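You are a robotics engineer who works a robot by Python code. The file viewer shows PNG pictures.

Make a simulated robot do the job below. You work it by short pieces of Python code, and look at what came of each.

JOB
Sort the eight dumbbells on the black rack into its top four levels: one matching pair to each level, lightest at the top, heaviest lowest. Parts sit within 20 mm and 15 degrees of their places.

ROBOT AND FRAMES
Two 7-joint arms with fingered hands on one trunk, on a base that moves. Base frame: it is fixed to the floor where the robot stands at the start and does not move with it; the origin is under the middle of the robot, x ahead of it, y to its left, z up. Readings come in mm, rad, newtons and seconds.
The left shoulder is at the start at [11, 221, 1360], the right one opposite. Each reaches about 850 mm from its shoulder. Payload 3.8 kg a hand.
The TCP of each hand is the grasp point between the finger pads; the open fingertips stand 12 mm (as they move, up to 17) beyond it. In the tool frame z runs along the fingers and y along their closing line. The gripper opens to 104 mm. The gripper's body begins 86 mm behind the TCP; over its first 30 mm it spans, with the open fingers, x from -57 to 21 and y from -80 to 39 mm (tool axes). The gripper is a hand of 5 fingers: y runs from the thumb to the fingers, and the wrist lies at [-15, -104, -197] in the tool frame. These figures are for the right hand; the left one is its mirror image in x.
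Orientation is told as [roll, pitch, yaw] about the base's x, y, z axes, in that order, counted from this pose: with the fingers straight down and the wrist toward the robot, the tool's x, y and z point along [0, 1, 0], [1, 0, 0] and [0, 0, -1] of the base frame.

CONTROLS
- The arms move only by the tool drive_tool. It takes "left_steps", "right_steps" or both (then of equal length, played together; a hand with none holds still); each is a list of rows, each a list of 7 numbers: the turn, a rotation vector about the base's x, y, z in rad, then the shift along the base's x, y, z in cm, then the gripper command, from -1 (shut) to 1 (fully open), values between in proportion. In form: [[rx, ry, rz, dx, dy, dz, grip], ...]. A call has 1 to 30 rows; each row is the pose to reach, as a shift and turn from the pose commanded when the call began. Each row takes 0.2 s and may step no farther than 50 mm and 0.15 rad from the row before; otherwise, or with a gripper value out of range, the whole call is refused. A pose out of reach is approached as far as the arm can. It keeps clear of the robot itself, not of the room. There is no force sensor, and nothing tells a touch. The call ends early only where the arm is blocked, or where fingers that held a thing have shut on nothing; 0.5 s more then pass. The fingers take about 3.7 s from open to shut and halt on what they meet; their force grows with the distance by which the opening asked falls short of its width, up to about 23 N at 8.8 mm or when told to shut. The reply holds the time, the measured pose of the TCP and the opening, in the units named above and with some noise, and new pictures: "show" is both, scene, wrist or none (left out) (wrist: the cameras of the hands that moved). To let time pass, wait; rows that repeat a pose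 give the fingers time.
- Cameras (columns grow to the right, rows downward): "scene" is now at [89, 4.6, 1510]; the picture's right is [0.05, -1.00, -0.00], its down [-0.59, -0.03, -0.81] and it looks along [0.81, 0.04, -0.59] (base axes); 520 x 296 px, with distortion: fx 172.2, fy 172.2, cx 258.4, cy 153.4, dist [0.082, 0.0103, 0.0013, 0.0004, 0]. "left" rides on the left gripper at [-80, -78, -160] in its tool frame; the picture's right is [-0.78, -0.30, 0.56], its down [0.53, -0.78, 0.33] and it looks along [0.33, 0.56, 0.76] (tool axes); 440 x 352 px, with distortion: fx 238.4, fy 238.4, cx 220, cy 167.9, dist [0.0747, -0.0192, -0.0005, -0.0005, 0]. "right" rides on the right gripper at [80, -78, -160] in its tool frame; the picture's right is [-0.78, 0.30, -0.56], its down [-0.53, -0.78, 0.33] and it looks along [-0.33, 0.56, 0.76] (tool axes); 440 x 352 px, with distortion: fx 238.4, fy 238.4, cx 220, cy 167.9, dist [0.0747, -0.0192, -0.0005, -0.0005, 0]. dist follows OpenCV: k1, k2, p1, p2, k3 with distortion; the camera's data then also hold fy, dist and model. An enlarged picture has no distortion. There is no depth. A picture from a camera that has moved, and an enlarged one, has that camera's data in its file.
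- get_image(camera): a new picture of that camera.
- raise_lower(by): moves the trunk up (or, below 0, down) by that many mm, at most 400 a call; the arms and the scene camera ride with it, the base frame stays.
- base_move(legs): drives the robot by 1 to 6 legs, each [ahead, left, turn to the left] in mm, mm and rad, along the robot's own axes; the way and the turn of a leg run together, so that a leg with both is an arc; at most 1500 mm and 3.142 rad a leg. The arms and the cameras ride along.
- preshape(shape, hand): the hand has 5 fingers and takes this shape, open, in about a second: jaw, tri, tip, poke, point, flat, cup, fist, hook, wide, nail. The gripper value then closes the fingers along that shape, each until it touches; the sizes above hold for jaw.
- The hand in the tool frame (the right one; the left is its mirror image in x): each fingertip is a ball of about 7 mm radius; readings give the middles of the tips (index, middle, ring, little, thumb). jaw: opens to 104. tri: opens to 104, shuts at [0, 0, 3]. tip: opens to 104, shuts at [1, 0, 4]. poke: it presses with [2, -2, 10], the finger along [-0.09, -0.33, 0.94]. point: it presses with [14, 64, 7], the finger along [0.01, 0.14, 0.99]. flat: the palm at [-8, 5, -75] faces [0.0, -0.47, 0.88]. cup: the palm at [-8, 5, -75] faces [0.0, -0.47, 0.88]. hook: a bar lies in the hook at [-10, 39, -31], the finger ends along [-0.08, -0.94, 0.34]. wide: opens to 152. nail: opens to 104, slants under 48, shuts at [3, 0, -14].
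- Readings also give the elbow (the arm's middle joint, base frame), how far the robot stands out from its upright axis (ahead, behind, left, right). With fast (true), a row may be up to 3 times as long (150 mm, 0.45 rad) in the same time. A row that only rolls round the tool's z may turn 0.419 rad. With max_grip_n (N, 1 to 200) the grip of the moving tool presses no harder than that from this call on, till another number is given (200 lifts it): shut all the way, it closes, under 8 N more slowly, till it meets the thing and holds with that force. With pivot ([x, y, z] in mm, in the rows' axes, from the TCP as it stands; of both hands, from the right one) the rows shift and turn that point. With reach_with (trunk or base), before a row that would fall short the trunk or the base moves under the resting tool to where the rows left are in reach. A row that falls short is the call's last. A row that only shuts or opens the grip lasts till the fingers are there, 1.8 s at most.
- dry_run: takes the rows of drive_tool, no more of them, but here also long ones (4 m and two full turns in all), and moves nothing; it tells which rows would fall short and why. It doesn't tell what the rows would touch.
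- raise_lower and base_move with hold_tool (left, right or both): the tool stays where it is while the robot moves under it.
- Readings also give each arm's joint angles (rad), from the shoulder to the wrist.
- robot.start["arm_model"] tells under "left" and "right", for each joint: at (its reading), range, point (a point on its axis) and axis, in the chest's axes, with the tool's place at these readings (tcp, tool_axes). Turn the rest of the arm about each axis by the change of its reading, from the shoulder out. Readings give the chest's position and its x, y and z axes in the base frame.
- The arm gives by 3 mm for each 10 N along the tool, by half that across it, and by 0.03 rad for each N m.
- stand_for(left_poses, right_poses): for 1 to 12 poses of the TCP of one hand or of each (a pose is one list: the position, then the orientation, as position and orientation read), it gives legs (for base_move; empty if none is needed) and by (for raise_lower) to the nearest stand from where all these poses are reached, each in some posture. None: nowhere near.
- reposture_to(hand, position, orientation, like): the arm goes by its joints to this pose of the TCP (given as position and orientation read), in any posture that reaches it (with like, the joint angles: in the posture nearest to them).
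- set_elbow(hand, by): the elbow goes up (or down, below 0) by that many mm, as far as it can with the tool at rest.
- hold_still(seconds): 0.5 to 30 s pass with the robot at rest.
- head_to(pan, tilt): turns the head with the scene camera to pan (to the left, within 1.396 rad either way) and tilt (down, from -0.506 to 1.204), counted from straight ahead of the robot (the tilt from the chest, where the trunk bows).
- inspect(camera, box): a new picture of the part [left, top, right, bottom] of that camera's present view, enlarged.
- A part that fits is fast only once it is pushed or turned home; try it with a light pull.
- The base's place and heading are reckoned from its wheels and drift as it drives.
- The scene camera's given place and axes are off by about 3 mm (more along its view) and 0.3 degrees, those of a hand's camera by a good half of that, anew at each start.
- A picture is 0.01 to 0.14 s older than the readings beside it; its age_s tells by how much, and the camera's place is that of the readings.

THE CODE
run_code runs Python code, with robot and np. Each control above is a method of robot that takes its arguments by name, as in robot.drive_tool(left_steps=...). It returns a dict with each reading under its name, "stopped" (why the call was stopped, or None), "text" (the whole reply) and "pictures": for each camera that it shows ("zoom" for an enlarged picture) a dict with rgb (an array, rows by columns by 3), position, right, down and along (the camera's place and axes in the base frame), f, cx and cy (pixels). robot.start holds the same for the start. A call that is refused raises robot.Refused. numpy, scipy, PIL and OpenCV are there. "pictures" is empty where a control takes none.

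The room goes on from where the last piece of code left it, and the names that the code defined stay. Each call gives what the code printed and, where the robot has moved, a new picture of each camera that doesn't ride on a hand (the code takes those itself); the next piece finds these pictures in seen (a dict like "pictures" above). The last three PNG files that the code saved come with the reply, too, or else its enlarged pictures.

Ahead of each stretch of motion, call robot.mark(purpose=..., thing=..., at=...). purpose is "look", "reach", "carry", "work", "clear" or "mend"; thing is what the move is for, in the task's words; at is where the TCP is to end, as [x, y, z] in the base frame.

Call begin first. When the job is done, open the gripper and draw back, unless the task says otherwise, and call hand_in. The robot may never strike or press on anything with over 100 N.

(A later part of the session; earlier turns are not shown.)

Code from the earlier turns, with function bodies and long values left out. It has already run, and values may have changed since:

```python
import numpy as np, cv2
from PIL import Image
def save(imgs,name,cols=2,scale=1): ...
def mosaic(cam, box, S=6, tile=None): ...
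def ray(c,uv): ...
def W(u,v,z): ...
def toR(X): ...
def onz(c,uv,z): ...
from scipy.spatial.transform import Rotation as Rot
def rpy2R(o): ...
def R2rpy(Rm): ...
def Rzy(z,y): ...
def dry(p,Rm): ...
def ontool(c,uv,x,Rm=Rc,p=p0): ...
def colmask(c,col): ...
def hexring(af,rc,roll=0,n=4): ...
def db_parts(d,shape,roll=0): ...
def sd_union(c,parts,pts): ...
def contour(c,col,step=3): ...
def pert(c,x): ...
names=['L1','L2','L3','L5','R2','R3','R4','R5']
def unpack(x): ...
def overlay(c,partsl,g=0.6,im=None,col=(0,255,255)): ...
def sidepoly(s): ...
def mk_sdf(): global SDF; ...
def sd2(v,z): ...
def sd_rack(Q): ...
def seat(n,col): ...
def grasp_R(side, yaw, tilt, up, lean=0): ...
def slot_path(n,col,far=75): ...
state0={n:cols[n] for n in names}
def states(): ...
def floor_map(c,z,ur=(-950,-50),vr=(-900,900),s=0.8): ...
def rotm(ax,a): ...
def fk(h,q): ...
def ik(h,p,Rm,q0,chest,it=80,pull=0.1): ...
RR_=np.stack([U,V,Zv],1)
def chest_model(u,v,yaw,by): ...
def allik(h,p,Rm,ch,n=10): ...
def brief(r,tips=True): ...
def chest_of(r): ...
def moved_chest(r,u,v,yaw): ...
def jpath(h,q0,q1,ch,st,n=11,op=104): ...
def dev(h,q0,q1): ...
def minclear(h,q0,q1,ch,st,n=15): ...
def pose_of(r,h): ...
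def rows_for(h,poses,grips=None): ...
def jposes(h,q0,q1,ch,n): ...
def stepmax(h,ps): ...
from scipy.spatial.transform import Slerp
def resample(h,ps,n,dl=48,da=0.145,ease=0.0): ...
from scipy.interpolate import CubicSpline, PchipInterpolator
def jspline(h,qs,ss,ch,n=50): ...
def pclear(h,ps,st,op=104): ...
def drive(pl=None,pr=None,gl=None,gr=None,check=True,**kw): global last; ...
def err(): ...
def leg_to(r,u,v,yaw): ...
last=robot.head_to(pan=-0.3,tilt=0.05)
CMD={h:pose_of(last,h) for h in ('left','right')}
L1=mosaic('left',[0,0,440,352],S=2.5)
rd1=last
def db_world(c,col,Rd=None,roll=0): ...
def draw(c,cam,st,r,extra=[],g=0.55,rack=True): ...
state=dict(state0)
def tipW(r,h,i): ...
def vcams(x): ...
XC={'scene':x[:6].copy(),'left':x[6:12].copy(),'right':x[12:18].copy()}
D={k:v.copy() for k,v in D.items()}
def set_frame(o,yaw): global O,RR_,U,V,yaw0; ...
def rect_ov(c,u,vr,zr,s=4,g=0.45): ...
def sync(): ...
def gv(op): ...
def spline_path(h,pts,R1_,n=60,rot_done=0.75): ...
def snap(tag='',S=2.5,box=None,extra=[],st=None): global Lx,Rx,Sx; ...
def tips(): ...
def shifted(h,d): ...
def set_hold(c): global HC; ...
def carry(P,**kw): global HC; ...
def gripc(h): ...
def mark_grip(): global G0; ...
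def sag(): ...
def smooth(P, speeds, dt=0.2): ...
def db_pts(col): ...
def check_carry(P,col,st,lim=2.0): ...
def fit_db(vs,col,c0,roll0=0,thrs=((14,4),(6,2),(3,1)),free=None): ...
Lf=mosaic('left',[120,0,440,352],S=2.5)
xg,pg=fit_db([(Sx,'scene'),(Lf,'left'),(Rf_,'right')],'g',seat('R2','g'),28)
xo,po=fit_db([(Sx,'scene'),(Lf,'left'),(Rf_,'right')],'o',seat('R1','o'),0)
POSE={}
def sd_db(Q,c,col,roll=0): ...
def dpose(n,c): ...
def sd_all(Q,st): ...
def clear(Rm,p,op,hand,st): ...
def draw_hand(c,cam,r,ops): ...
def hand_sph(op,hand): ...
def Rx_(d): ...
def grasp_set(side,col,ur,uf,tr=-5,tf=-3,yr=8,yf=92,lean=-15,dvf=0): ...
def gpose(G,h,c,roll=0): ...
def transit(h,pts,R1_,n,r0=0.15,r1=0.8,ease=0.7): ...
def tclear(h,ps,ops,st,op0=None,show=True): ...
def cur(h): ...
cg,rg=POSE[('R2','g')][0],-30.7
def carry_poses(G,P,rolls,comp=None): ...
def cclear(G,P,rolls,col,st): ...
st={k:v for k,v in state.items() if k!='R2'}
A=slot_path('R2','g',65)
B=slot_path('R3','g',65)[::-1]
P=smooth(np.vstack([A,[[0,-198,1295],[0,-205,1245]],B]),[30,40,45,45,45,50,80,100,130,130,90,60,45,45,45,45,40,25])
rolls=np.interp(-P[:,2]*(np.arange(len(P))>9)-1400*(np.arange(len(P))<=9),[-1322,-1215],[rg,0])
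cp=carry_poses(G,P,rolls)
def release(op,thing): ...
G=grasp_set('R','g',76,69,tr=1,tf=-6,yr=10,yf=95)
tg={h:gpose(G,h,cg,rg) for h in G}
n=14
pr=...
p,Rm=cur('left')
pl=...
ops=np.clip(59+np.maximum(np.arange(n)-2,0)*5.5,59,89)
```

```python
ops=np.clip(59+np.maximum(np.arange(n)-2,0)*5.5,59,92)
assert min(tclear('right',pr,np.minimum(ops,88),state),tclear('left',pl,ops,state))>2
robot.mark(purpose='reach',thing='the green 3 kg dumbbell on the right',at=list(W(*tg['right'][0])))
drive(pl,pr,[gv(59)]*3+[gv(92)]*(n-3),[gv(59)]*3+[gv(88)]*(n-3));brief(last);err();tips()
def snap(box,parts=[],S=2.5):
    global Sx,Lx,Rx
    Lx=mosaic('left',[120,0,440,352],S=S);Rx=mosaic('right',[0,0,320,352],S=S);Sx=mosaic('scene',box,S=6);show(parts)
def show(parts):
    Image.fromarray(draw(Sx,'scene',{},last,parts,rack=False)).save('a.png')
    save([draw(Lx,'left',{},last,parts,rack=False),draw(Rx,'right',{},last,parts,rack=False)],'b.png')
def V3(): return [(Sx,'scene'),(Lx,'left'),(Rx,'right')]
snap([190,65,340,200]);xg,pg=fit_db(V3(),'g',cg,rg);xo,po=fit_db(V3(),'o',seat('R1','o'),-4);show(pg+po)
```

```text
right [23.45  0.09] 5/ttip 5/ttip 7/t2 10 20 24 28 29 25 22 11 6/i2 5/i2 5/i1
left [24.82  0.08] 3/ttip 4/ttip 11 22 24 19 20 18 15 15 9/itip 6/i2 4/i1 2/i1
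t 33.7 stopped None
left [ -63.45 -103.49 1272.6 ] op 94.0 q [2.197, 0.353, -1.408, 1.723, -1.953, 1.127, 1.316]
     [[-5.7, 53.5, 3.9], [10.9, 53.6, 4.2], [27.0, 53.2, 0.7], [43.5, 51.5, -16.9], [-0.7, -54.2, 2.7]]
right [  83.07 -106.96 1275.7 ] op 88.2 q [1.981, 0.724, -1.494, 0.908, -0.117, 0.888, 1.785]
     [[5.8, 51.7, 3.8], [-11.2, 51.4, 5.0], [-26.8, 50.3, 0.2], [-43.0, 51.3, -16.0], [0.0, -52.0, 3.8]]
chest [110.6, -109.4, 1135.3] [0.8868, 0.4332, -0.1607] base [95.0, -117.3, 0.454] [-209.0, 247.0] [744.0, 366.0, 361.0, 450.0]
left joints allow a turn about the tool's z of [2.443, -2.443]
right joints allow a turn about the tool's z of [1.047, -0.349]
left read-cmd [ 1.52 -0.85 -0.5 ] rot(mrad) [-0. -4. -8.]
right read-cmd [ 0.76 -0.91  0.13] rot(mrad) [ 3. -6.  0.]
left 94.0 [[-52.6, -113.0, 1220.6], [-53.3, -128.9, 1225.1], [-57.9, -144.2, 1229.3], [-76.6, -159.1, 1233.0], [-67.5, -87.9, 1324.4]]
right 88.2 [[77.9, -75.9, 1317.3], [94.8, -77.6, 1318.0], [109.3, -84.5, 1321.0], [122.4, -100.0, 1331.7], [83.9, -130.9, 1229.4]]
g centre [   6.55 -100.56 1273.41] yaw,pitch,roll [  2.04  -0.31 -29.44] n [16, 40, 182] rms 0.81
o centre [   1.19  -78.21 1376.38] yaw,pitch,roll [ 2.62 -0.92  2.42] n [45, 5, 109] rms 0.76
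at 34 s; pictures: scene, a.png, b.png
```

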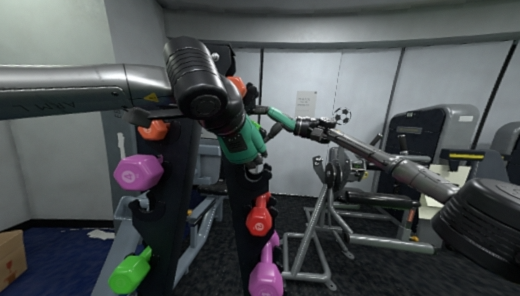

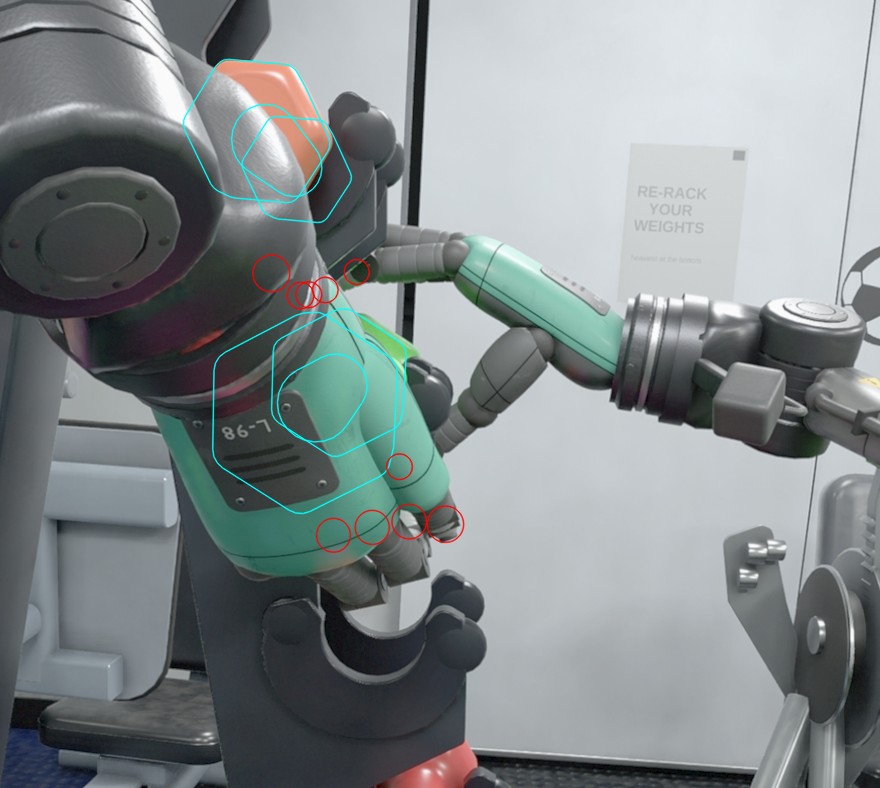

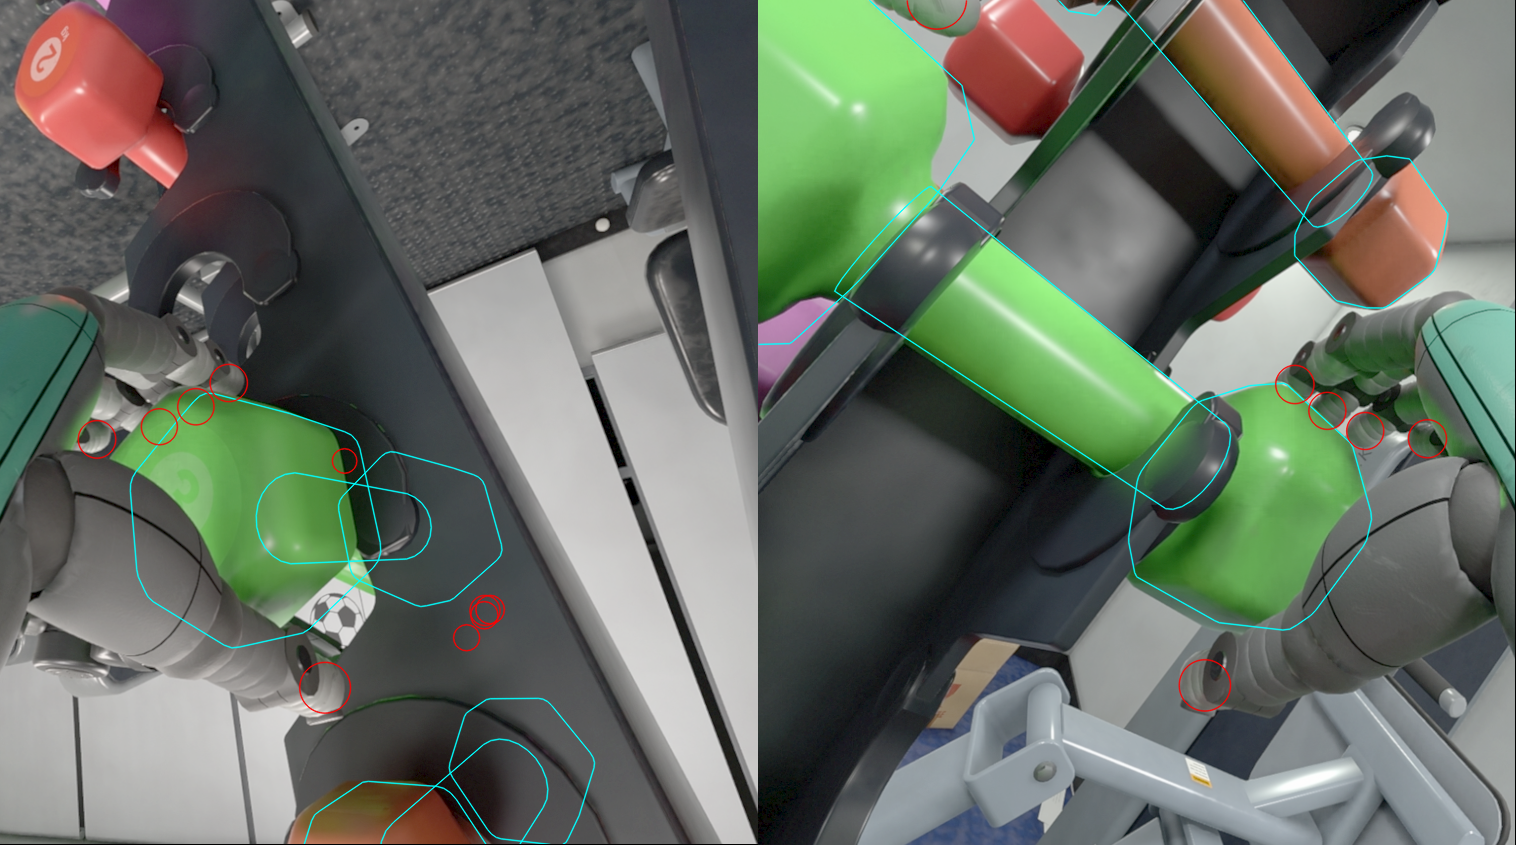

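```python
stx={'R4':'r','L1':'r','R1':'o'}
save([draw(Lx,'left',stx,last,db_world([5,-105,1273.3],'g',None,np.radians(-30))),draw(Rx,'right',stx,last,db_world([5,-105,1273.3],'g',None,np.radians(-30)))],'b.png',scale=1.3)
save([draw(Lf,'left',stx,last,db_world([5,-105,1273.3],'g',None,np.radians(-30))),draw(L1,'left',{n:state0[n] for n in names[4:]},rd1)[:,250:]],'a.png',scale=1.2)
```

```text
at 34 s; pictures: b.png, a.png
```

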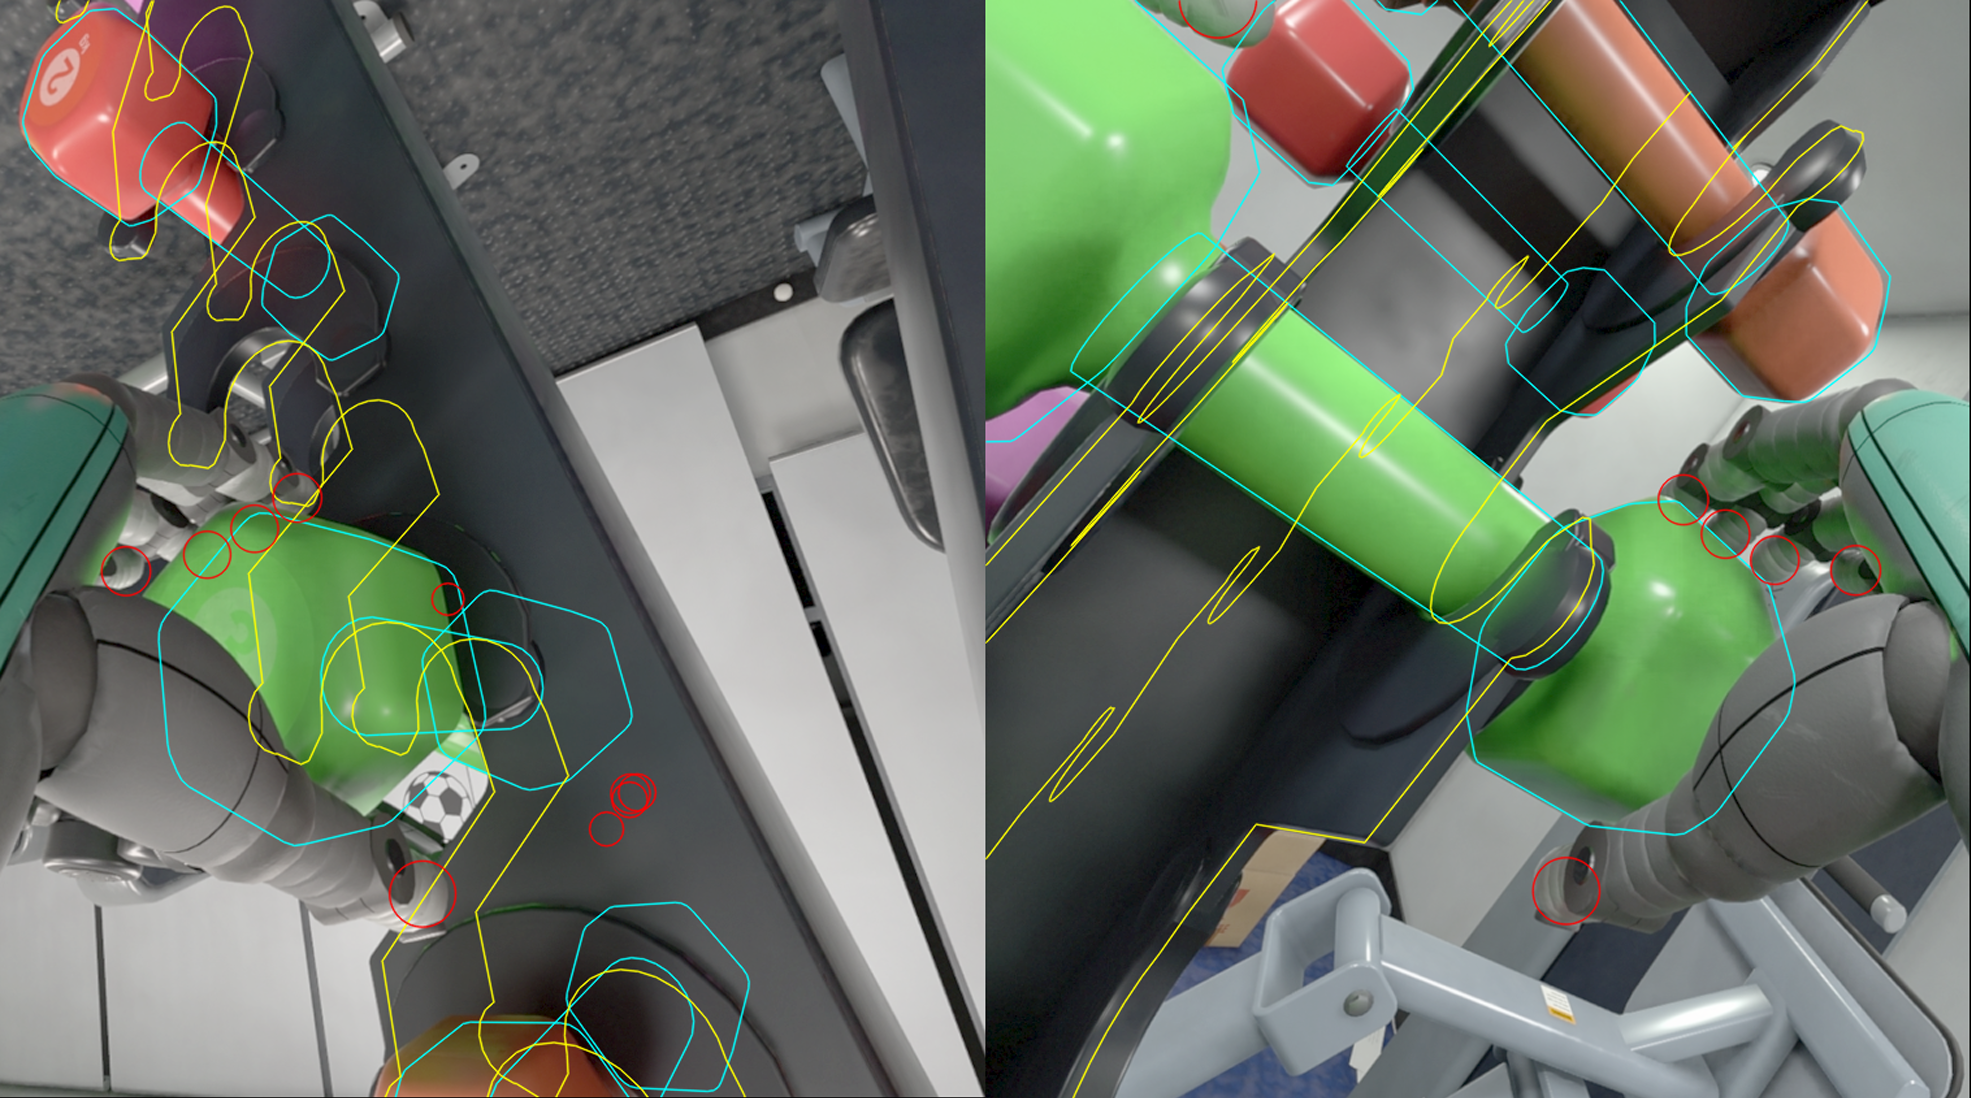

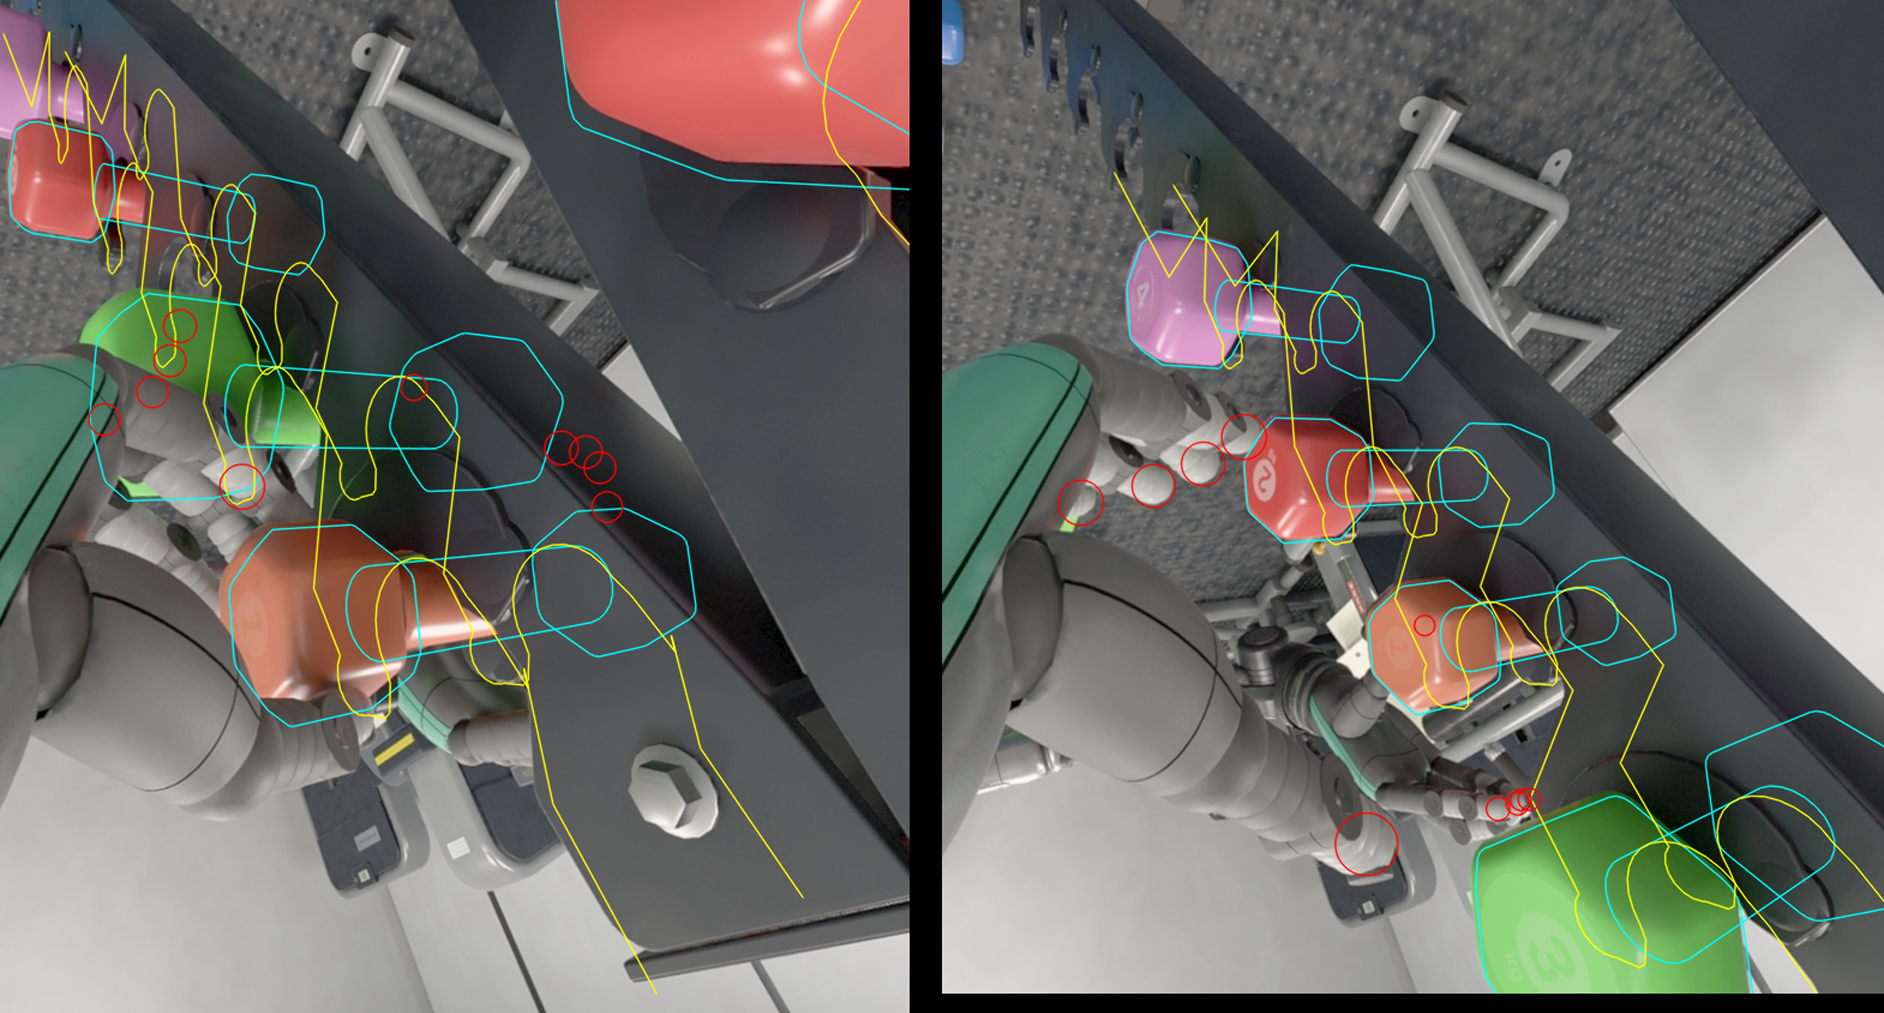

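```python
o,d=ray(pert(Lx,XC['left']),(182,494));print([toR(o+d*t).round(1) for t in (165,172,180)])
drive([shifted('left',[-5,-2.5,0.5])]*2,[shifted('right',[-3,-1.5,0])]*2,[gv(86),-1],[gv(84),-1]);brief(last);err();tips()
snap([190,65,340,200],db_world([3,-106,1273.3],'g',None,np.radians(-30)))
```

```text
[array([-101.3, -102.3, 1269.3]), array([ -96. , -106.5, 1267.9]), array([ -89.9, -111.4, 1266.2])]
t 36.1 stopped None
left [ -69.38 -106.39 1275.6 ] op 61.0 q [2.201, 0.356, -1.405, 1.737, -1.951, 1.134, 1.328]
     [[-6.0, 44.6, 3.7], [11.3, 40.3, 3.7], [28.1, 36.2, 0.2], [42.2, 36.0, -11.9], [-1.2, -37.2, 2.6]]
right [  80.71 -107.42 1274.7 ] op 59.0 q [2.005, 0.744, -1.546, 0.939, -0.066, 0.873, 1.763]
     [[5.6, 37.6, 3.7], [-11.0, 36.1, 4.8], [-26.3, 31.7, 0.2], [-42.4, 32.6, -11.7], [0.2, -39.6, 3.7]]
chest [111.5, -109.5, 1136.4] [0.887, 0.4333, -0.1598] base [95.0, -117.3, 0.454] [-209.0, 247.0] [739.0, 366.0, 361.0, 454.0]
left joints allow a turn about the tool's z of [2.443, -2.443]
right joints allow a turn about the tool's z of [1.047, -0.349]
left read-cmd [ 0.59 -1.26  2.  ] rot(mrad) [-2. -2. -5.]
right read-cmd [ 1.4   0.13 -0.87] rot(mrad) [ 5. -8. -4.]
left 61.0 [[-59.8, -113.2, 1232.0], [-61.4, -128.6, 1240.8], [-66.5, -143.5, 1248.8], [-79.4, -156.6, 1251.2], [-71.3, -94.9, 1311.1]]
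right 59.0 [[75.8, -83.9, 1304.4], [92.3, -86.3, 1304.1], [106.6, -94.8, 1304.2], [120.2, -106.8, 1312.6], [81.3, -124.9, 1239.0]]
at 36 s; pictures: scene, a.png, b.png
```

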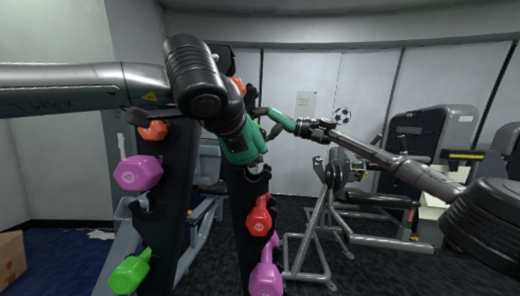

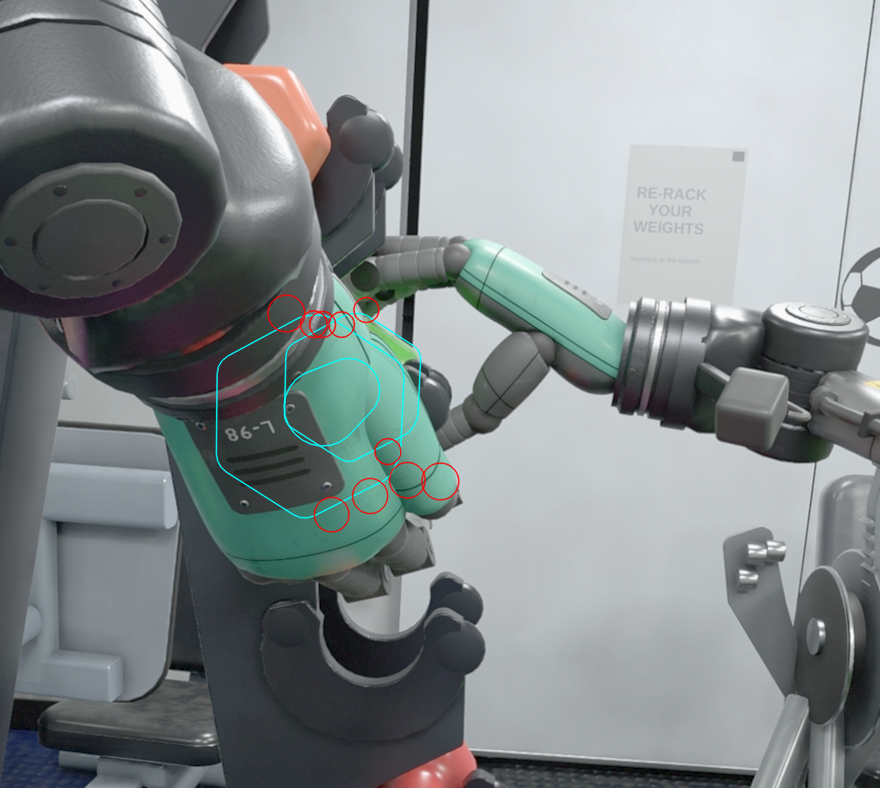

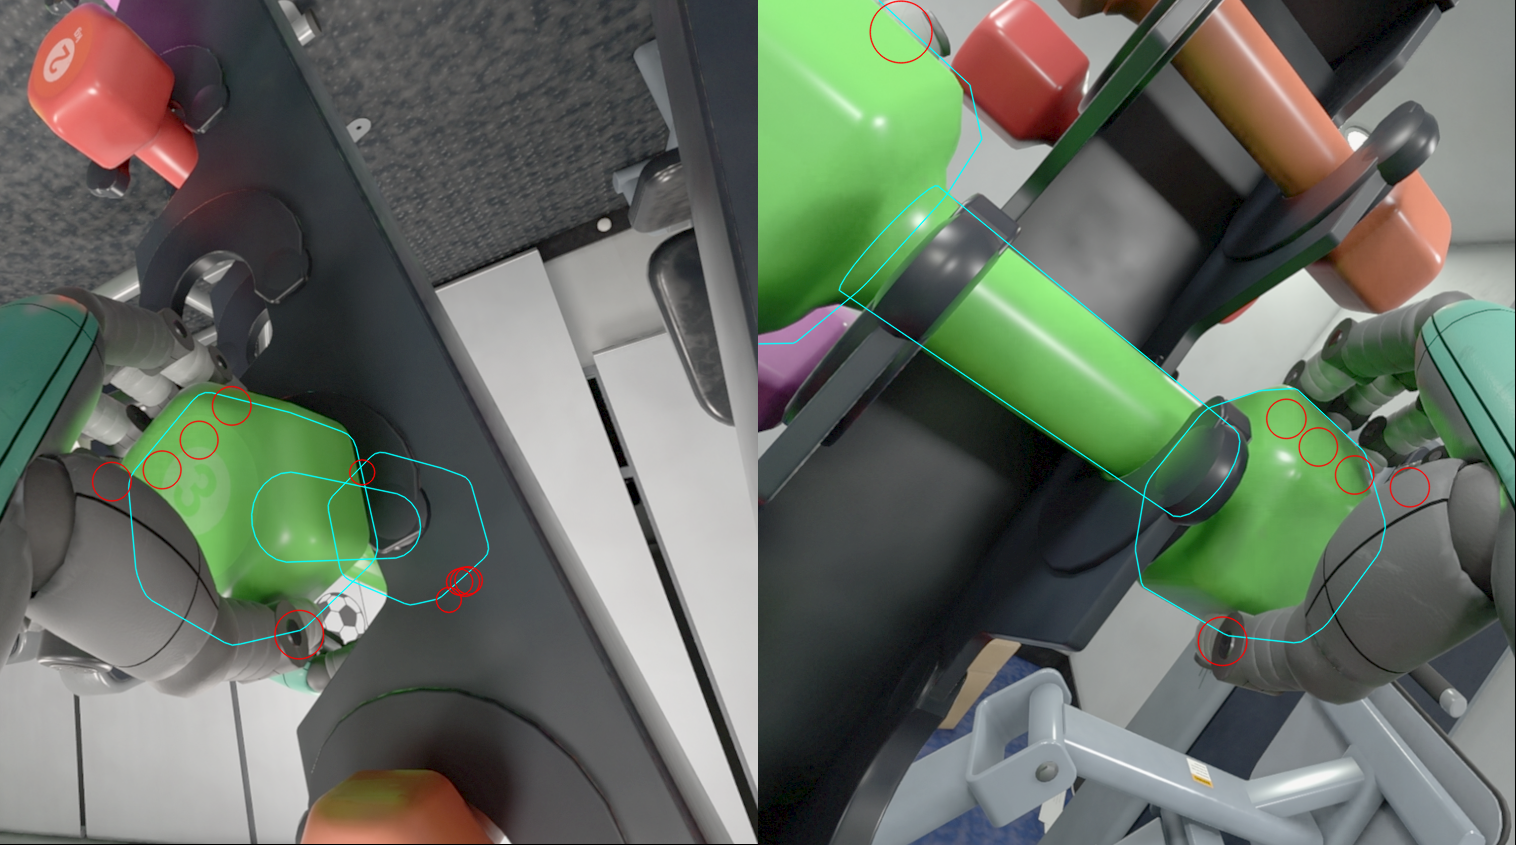

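```python
def set_hold(c,roll=0):
    global HC,HR,G,COMP,G0
    HC=np.array(c,float);HR=roll
    G={h:(Rx_(-roll)@(cur(h)[0]-HC),Rx_(-roll)@cur(h)[1]) for h in CMD};COMP={h:np.zeros(3) for h in CMD}
    G0={h:Rx_(-roll)@(gripc(h)-HC) for h in CMD}
def sag():
    o={h:gripc(h)-HC-Rx_(HR)@G0[h] for h in CMD};print('sag',o);return o
def carry(P,rolls=None,dcomp=None,ramp=3,**kw):
    global HC,HR
    P=np.array(P,float);rolls=np.broadcast_to(HR if rolls is None else rolls,len(P));ps={}
    w=np.clip(np.arange(1,len(P)+1)/min(ramp,len(P)),0,1) if np.ndim(ramp)==0 else np.array(ramp)
    for h in G:
        dc=np.zeros(3) if dcomp is None else np.array(dcomp[h],float)
        ps[h]=[(W(*(gpose(G,h,c,r)[0]+COMP[h]+dc*k)),RR_@gpose(G,h,c,r)[1]) for c,r,k in zip(P,rolls,w)]
    drive(ps['left'],ps['right'],**kw);HC=P[-1].copy();HR=float(rolls[-1])
    if dcomp is not None:
        for h in G: COMP[h]=COMP[h]+np.array(dcomp[h],float)*w[-1]
set_hold([2,-106,1273.3],-30);state.pop('R2');POSE.pop(('R2','g'))
robot.mark(purpose='carry',thing='the green 3 kg dumbbell to the third level, right',at=list(W(*gpose(G,'right',seat('R3','g'))[0])))
carry([HC+[0,-0.3,2],HC+[-0.5,-1,6],HC+[-1,-2,10],HC+[-1,-3,13]],dcomp={'left':[-4,0,2],'right':[-4,1,5]});brief(last);err();sag()
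snap([190,65,340,200],db_world(HC,'g',None,np.radians(HR)))
```

```text
t 38.2 stopped None
left [ -73.66 -107.96 1290.8 ] op 59.9 q [2.246, 0.351, -1.396, 1.723, -1.904, 1.152, 1.321]
     [[-6.7, 47.6, 3.0], [9.8, 43.3, 4.0], [26.8, 36.4, 0.5], [42.6, 38.4, -11.3], [-0.6, -33.9, 3.4]]
right [  75.37 -108.48 1294.  ] op 58.7 q [2.053, 0.759, -1.557, 0.967, -0.087, 0.857, 1.815]
     [[6.7, 31.9, 4.4], [-10.6, 34.4, 4.7], [-26.3, 31.7, 0.2], [-42.4, 32.6, -11.7], [-0.1, -43.1, 3.2]]
chest [114.0, -108.4, 1135.5] [0.8864, 0.4332, -0.1632] base [95.0, -117.3, 0.454] [-209.0, 247.0] [733.0, 366.0, 361.0, 458.0]
left joints allow a turn about the tool's z of [2.443, -2.443]
right joints allow a turn about the tool's z of [1.047, -0.349]
left read-cmd [1.31 0.17 2.2 ] rot(mrad) [-4.  1. -3.]
right read-cmd [1.07 1.07 0.43] rot(mrad) [ 3. -5. -5.]
sag {'left': array([-2.59,  0.78, -0.84]), 'right': array([-4.59,  0.  ,  3.25])}
at 38 s; pictures: scene, a.png, b.png
```

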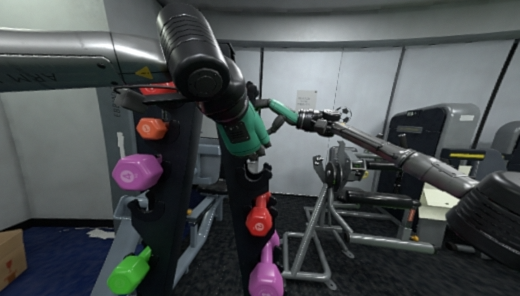

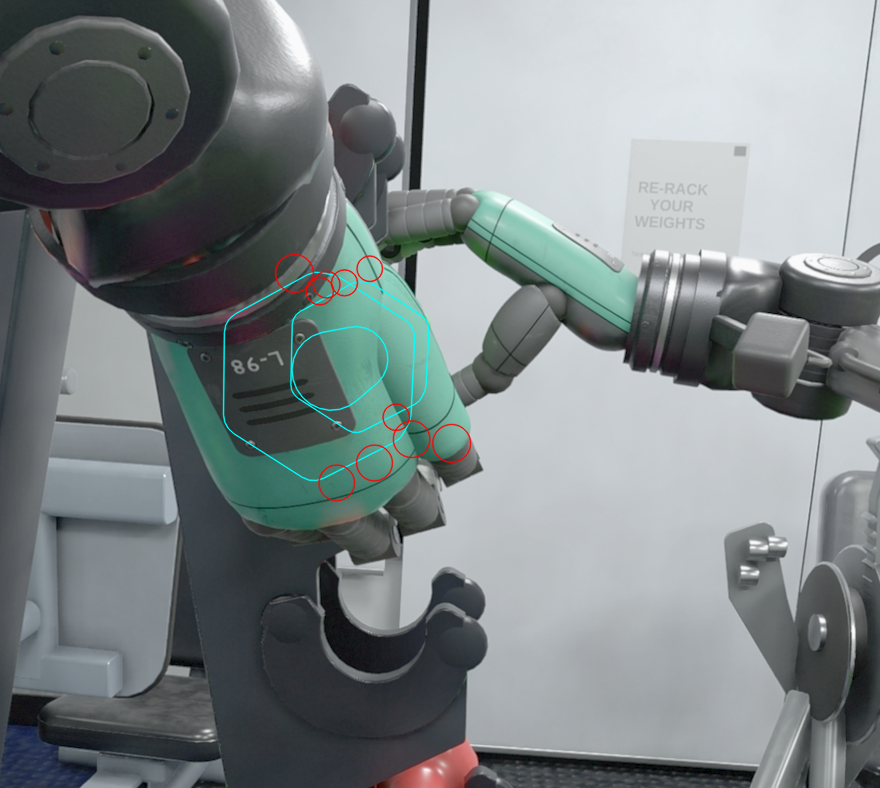

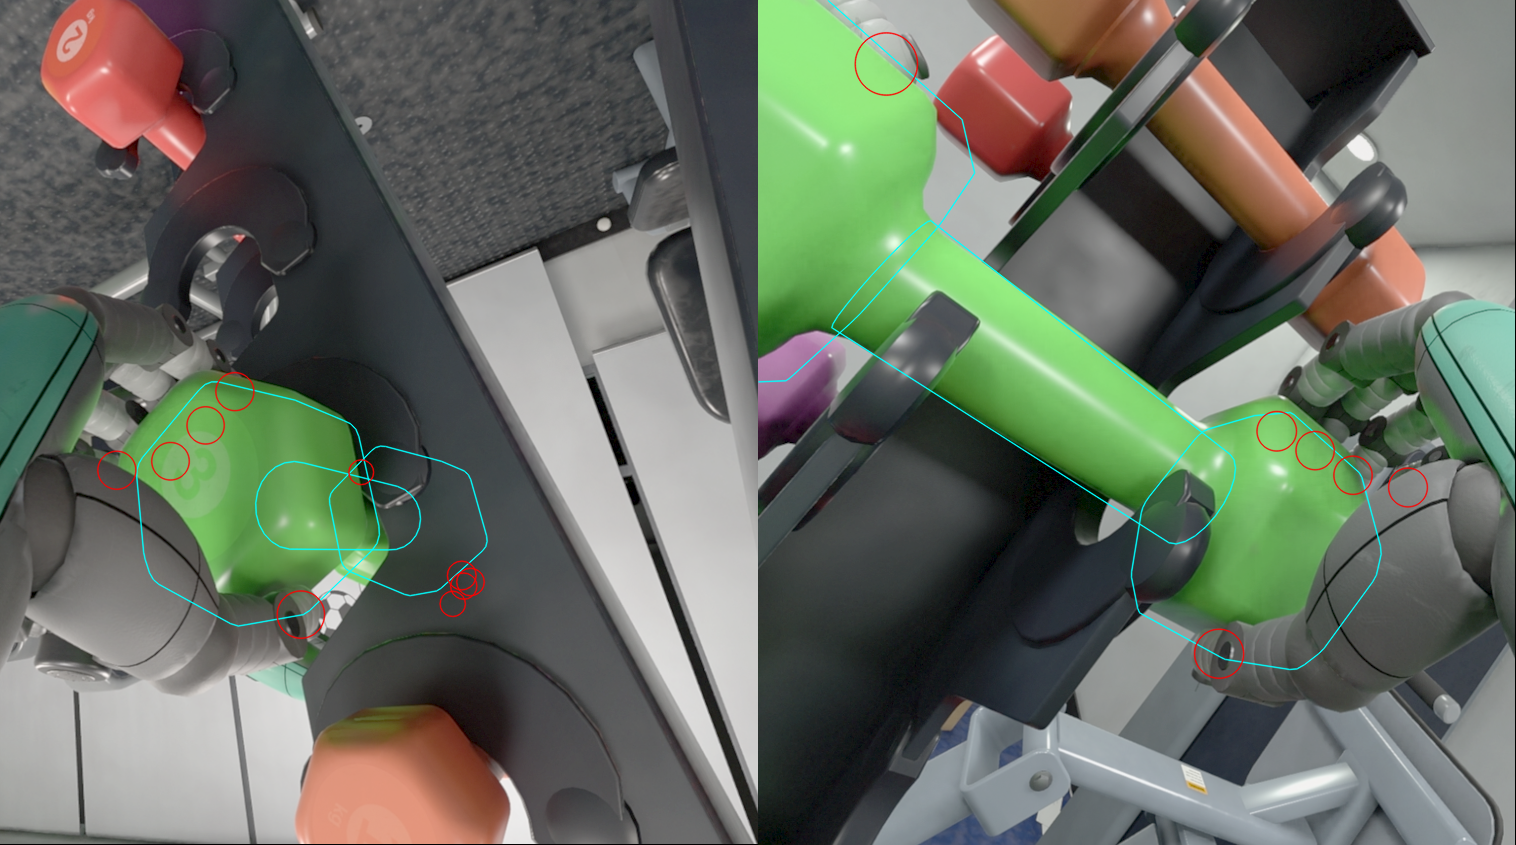

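```python
A=slot_path('R2','g',62);B=slot_path('R3','g',62)[::-1]
P=smooth(np.vstack([HC,A[2:],[[0,-192,1298],[0,-203,1245]],B[:2]]),[25,40,45,45,45,60,80,100,120,120,80,40])
k=np.argmax(P[:,2]);rolls=np.where(np.arange(len(P))<=k,-30,np.interp(-P[:,2],[-1320,-1215],[-30,0]));print(len(P),rolls)
assert cclear(G,P,rolls,'g',state)>3
carry(P,rolls,dcomp={'left':[2.5,-0.5,1],'right':[3.5,0,-2.7]},ramp=2);brief(last);err();sag()
snap([190,90,340,225],db_world(HC,'g',None,np.radians(HR)))
```

```text
Traceback (most recent call last):
  File "code50", line 3, in <module>
    P=smooth(np.vstack([HC,A[2:],[[0,-192,1298],[0,-203,1245]],B[:2]]),[25,40,45,45,45,60,80,100,120,120,80,40])
  File "code39", line 5, in smooth
    ss=np.linspace(0,s[-1],400);v=np.interp(ss,s,speeds);t=np.r_[0,np.cumsum(np.diff(ss)/((v[1:]+v[:-1])/2))]
                                  ~~~~~~~~~^^^^^^^^^^^^^
ValueError: fp and xp are not of the same length.
at 38 s; pictures: none, as the robot has not moved
```

```python
P=smooth(np.vstack([HC,A[2:],[[0,-192,1298],[0,-203,1245]],B[:2]]),[25,40,45,45,45,60,80,120,120,80,40])
k=np.argmax(P[:,2]);rolls=np.where(np.arange(len(P))<=k,-30,np.interp(-P[:,2],[-1320,-1215],[-30,0]));print(len(P),rolls)
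assert cclear(G,P,rolls,'g',state)>3
carry(P,rolls,dcomp={'left':[2.5,-0.5,1],'right':[3.5,0,-2.7]},ramp=2);brief(last);err();sag()
snap([190,90,340,225],db_world(HC,'g',None,np.radians(HR)))
```

```text
15 [-30.   -30.   -30.   -30.   -30.   -30.   -30.   -30.   -26.77 -20.91 -14.24  -7.56  -1.55   0.     0.  ]
left (np.float64(9.001317580126859), 't2', [0.0, -120.0, 1304.0])
right (np.float64(7.439711367695146), 'i2', [0.0, -122.0, 1306.0])
heads (np.float64(21.530924219530785), [0.0, -127.0, 1309.0])
handle [ 5.  6.  5.  5.  7. 10. 17. 25. 25. 24. 29. 37. 29. 19. 14.]
t 41.7 stopped None
left [ -73.06 -176.09 1217.6 ] op 60.1 q [2.354, 0.061, -1.62, 1.674, -1.997, 1.307, 1.21]
     [[-5.6, 46.2, 2.8], [10.8, 44.5, 4.3], [28.3, 37.9, -0.3], [42.6, 38.4, -11.3], [0.0, -32.7, 3.2]]
right [  76.69 -176.47 1215.8 ] op 58.7 q [1.471, 0.942, -1.182, 1.187, 0.511, 0.918, 1.171]
     [[6.7, 31.9, 4.4], [-10.6, 33.2, 2.8], [-26.3, 31.7, 0.2], [-42.4, 32.6, -11.7], [0.8, -45.1, 2.9]]
chest [114.1, -108.3, 1135.8] [0.8864, 0.4332, -0.1631] base [94.9, -117.2, 0.454] [-209.0, 247.0] [706.0, 366.0, 361.0, 506.0]
left joints allow a turn about the tool's z of [1.222, -2.793]
right joints allow a turn about the tool's z of [3.84, -0.873]
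left read-cmd [ 0.41 -1.49  0.69] rot(mrad) [-5.  9. -3.]
right read-cmd [-0.11 -0.3  -0.91] rot(mrad) [  6.   3. -13.]
sag {'left': array([-1.08,  0.38, -1.13]), 'right': array([-2.84, -0.56, -2.82])}
at 42 s; pictures: scene, a.png, b.png
```

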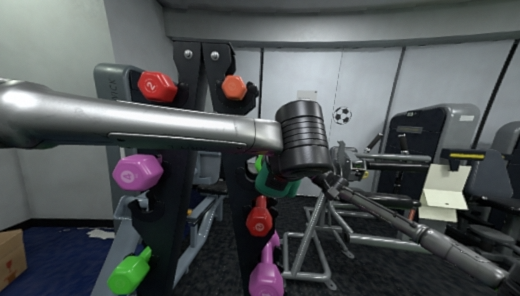

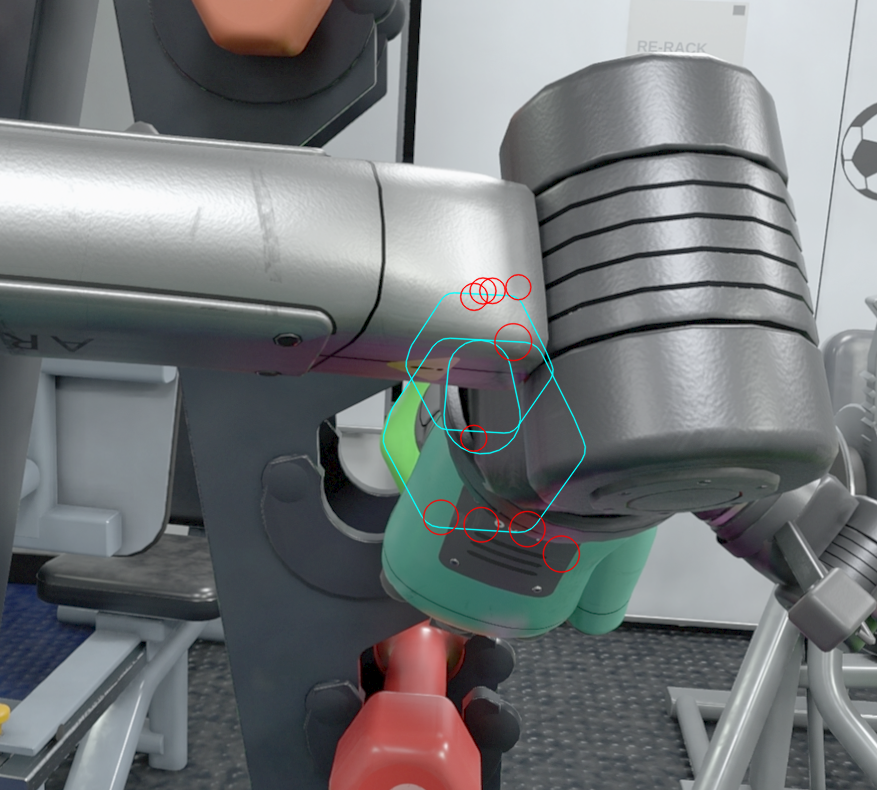

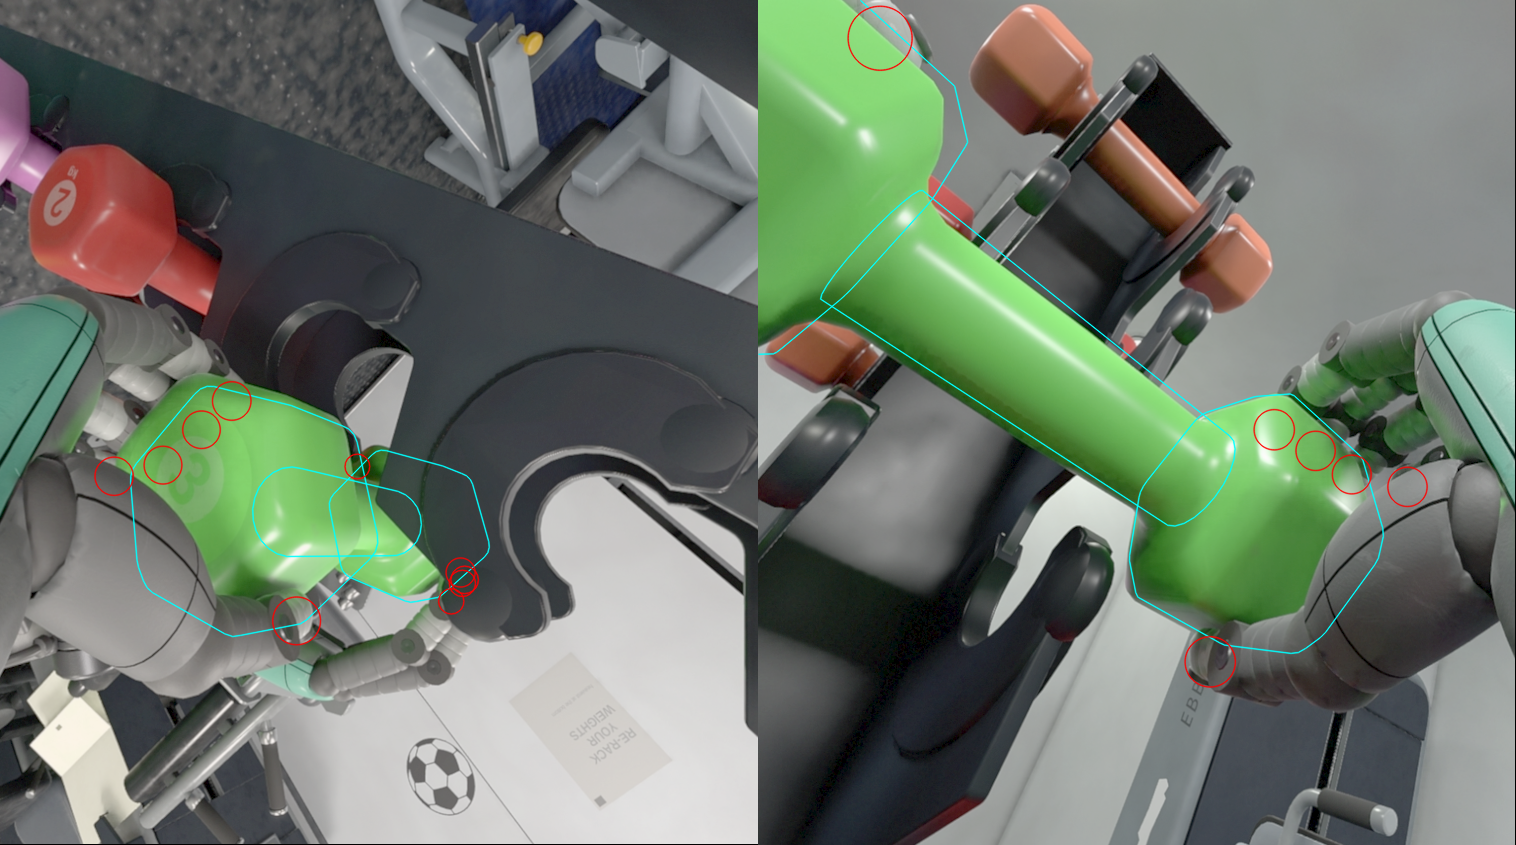

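```python
def insert(n,col,dcomp,extra):
    B=slot_path(n,col)[::-1]
    P=smooth(np.vstack([HC,B[2:-1],B[-1]-[0,0,extra]]),[35,50,50,50,45,40,20])
    assert cclear(G,P,HR,col,state)>2.5
    carry(P,dcomp=dcomp,ramp=1);brief(last);err();sag()
insert('R3','g',{'left':[2,0,1],'right':[2.5,0.3,2.3]},4)
```

```text
left (np.float64(16.048476319028637), 'r1', [0.0, -130.0, 1165.0])
right (np.float64(20.717692421037363), 'i0', [0.0, -130.0, 1165.0])
heads (np.float64(40.690134834841146), [0.0, -130.0, 1165.0])
handle [ 9.  6.  5.  5.  5.  5.  5.  0. -4.]
t 44.0 stopped None
left [ -70.87 -129.56 1171.9 ] op 59.6 q [2.281, 0.197, -1.693, 1.826, -2.108, 1.26, 1.262]
     [[-6.4, 45.5, 2.9], [10.9, 41.5, 4.5], [27.8, 37.2, 0.2], [42.6, 38.4, -11.3], [0.1, -35.3, 3.2]]
right [  77.71 -130.63 1173.5 ] op 58.0 q [1.395, 0.826, -1.168, 1.134, 0.508, 0.923, 1.07]
     [[6.0, 33.5, 4.2], [-10.5, 35.1, 3.7], [-26.3, 31.7, 0.2], [-42.4, 32.6, -11.7], [0.2, -42.9, 2.1]]
chest [113.2, -108.9, 1137.3] [0.8867, 0.4332, -0.1615] base [95.0, -117.3, 0.454] [-209.0, 247.0] [722.0, 366.0, 361.0, 486.0]
left joints allow a turn about the tool's z of [2.618, -3.142]
right joints allow a turn about the tool's z of [0.873, -0.698]
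left read-cmd [0.6  0.03 3.31] rot(mrad) [-5.  8. -4.]
right read-cmd [-1.6   0.24  3.81] rot(mrad) [ 5.  2. -9.]
sag {'left': array([0.94, 1.5 , 4.68]), 'right': array([-1.42,  0.02,  6.18])}
at 44 s; pictures: scene
```

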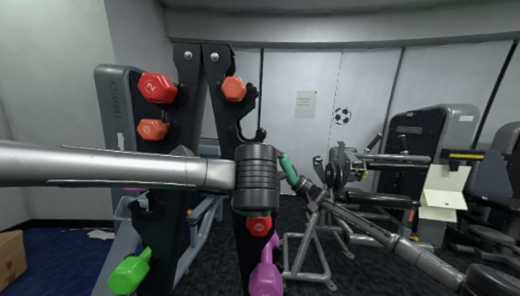

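```python
release(82,'the green 3 kg dumbbell, third level right');state['R3']='g'
snap([190,90,340,260]);xg,pg=fit_db(V3(),'g',seat('R3','g'),0);print(seat('R3','g'))
G=grasp_set('R','r',68,68,tr=-5,tf=-3,yr=8,yf=92)
c=seat('R4','r');tg={h:gpose(G,h,c) for h in G}
n=13
p,Rm=cur('right');pr=transit('right',[p+[-4,-42,0],np.array([64,-200,1135]),tg['right'][0]+[-4,-48,2],tg['right'][0]],tg['right'][1],n)
p,Rm=cur('left');pl=transit('left',[p+[-42,0,0],np.array([-128,-141,1115]),tg['left'][0]+[-42,0,0],tg['left'][0]],tg['left'][1],n)
ops=np.clip(82-np.maximum(np.arange(n)-5,0)*5,72,82)
assert min(tclear('right',pr,ops,state),tclear('left',pl,ops,state))>0
```

```text
t 46.4 stopped None
left [ -71.35 -130.32 1170.1 ] op 81.3 q [2.276, 0.192, -1.7, 1.822, -2.119, 1.257, 1.267]
     [[-5.8, 49.1, 3.5], [11.4, 47.8, 3.9], [26.9, 49.0, 0.7], [42.0, 46.7, -13.9], [-0.1, -49.2, 2.3]]
right [  80.42 -129.71 1168.7 ] op 79.8 q [1.4, 0.813, -1.175, 1.107, 0.497, 0.934, 1.079]
     [[5.5, 49.4, 3.6], [-10.6, 48.3, 3.7], [-25.8, 49.4, 1.8], [-42.2, 44.9, -13.0], [0.1, -49.8, 2.8]]
chest [110.9, -108.3, 1137.0] [0.8869, 0.4333, -0.1599] base [95.0, -117.3, 0.454] [-209.0, 247.0] [722.0, 366.0, 361.0, 482.0]
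left joints allow a turn about the tool's z of [2.618, -3.142]
right joints allow a turn about the tool's z of [0.873, -0.698]
left read-cmd [ 0.12 -0.72  1.51] rot(mrad) [-0.  4. -5.]
right read-cmd [ 1.11  1.17 -0.99] rot(mrad) [ -1.   5. -12.]
g centre [  -1.73 -126.34 1171.63] yaw,pitch,roll [ 1.53 -2.49 -4.55] n [97, 98] rms 0.89
[   0.  -129.7 1167.9]
right [25.9   0.02] 4/i1 6/t2 9/itip 16 18 13 7/ttip 12 21 19 11 8/i2 6/i2
left [25.65  0.01] -1/i1 0/i1 2/i2 6/itip 18 18 20 17 14 11 5/itip 5/itip 4/i1
Traceback (most recent call last):
  File "code53", line 10, in <module>
    assert min(tclear('right',pr,ops,state),tclear('left',pl,ops,state))>0
           ^^^^^^^^^^^^^^^^^^^^^^^^^^^^^^^^^^^^^^^^^^^^^^^^^^^^^^^^^^^^^^^
AssertionError
at 46 s; pictures: scene, a.png, b.png
```

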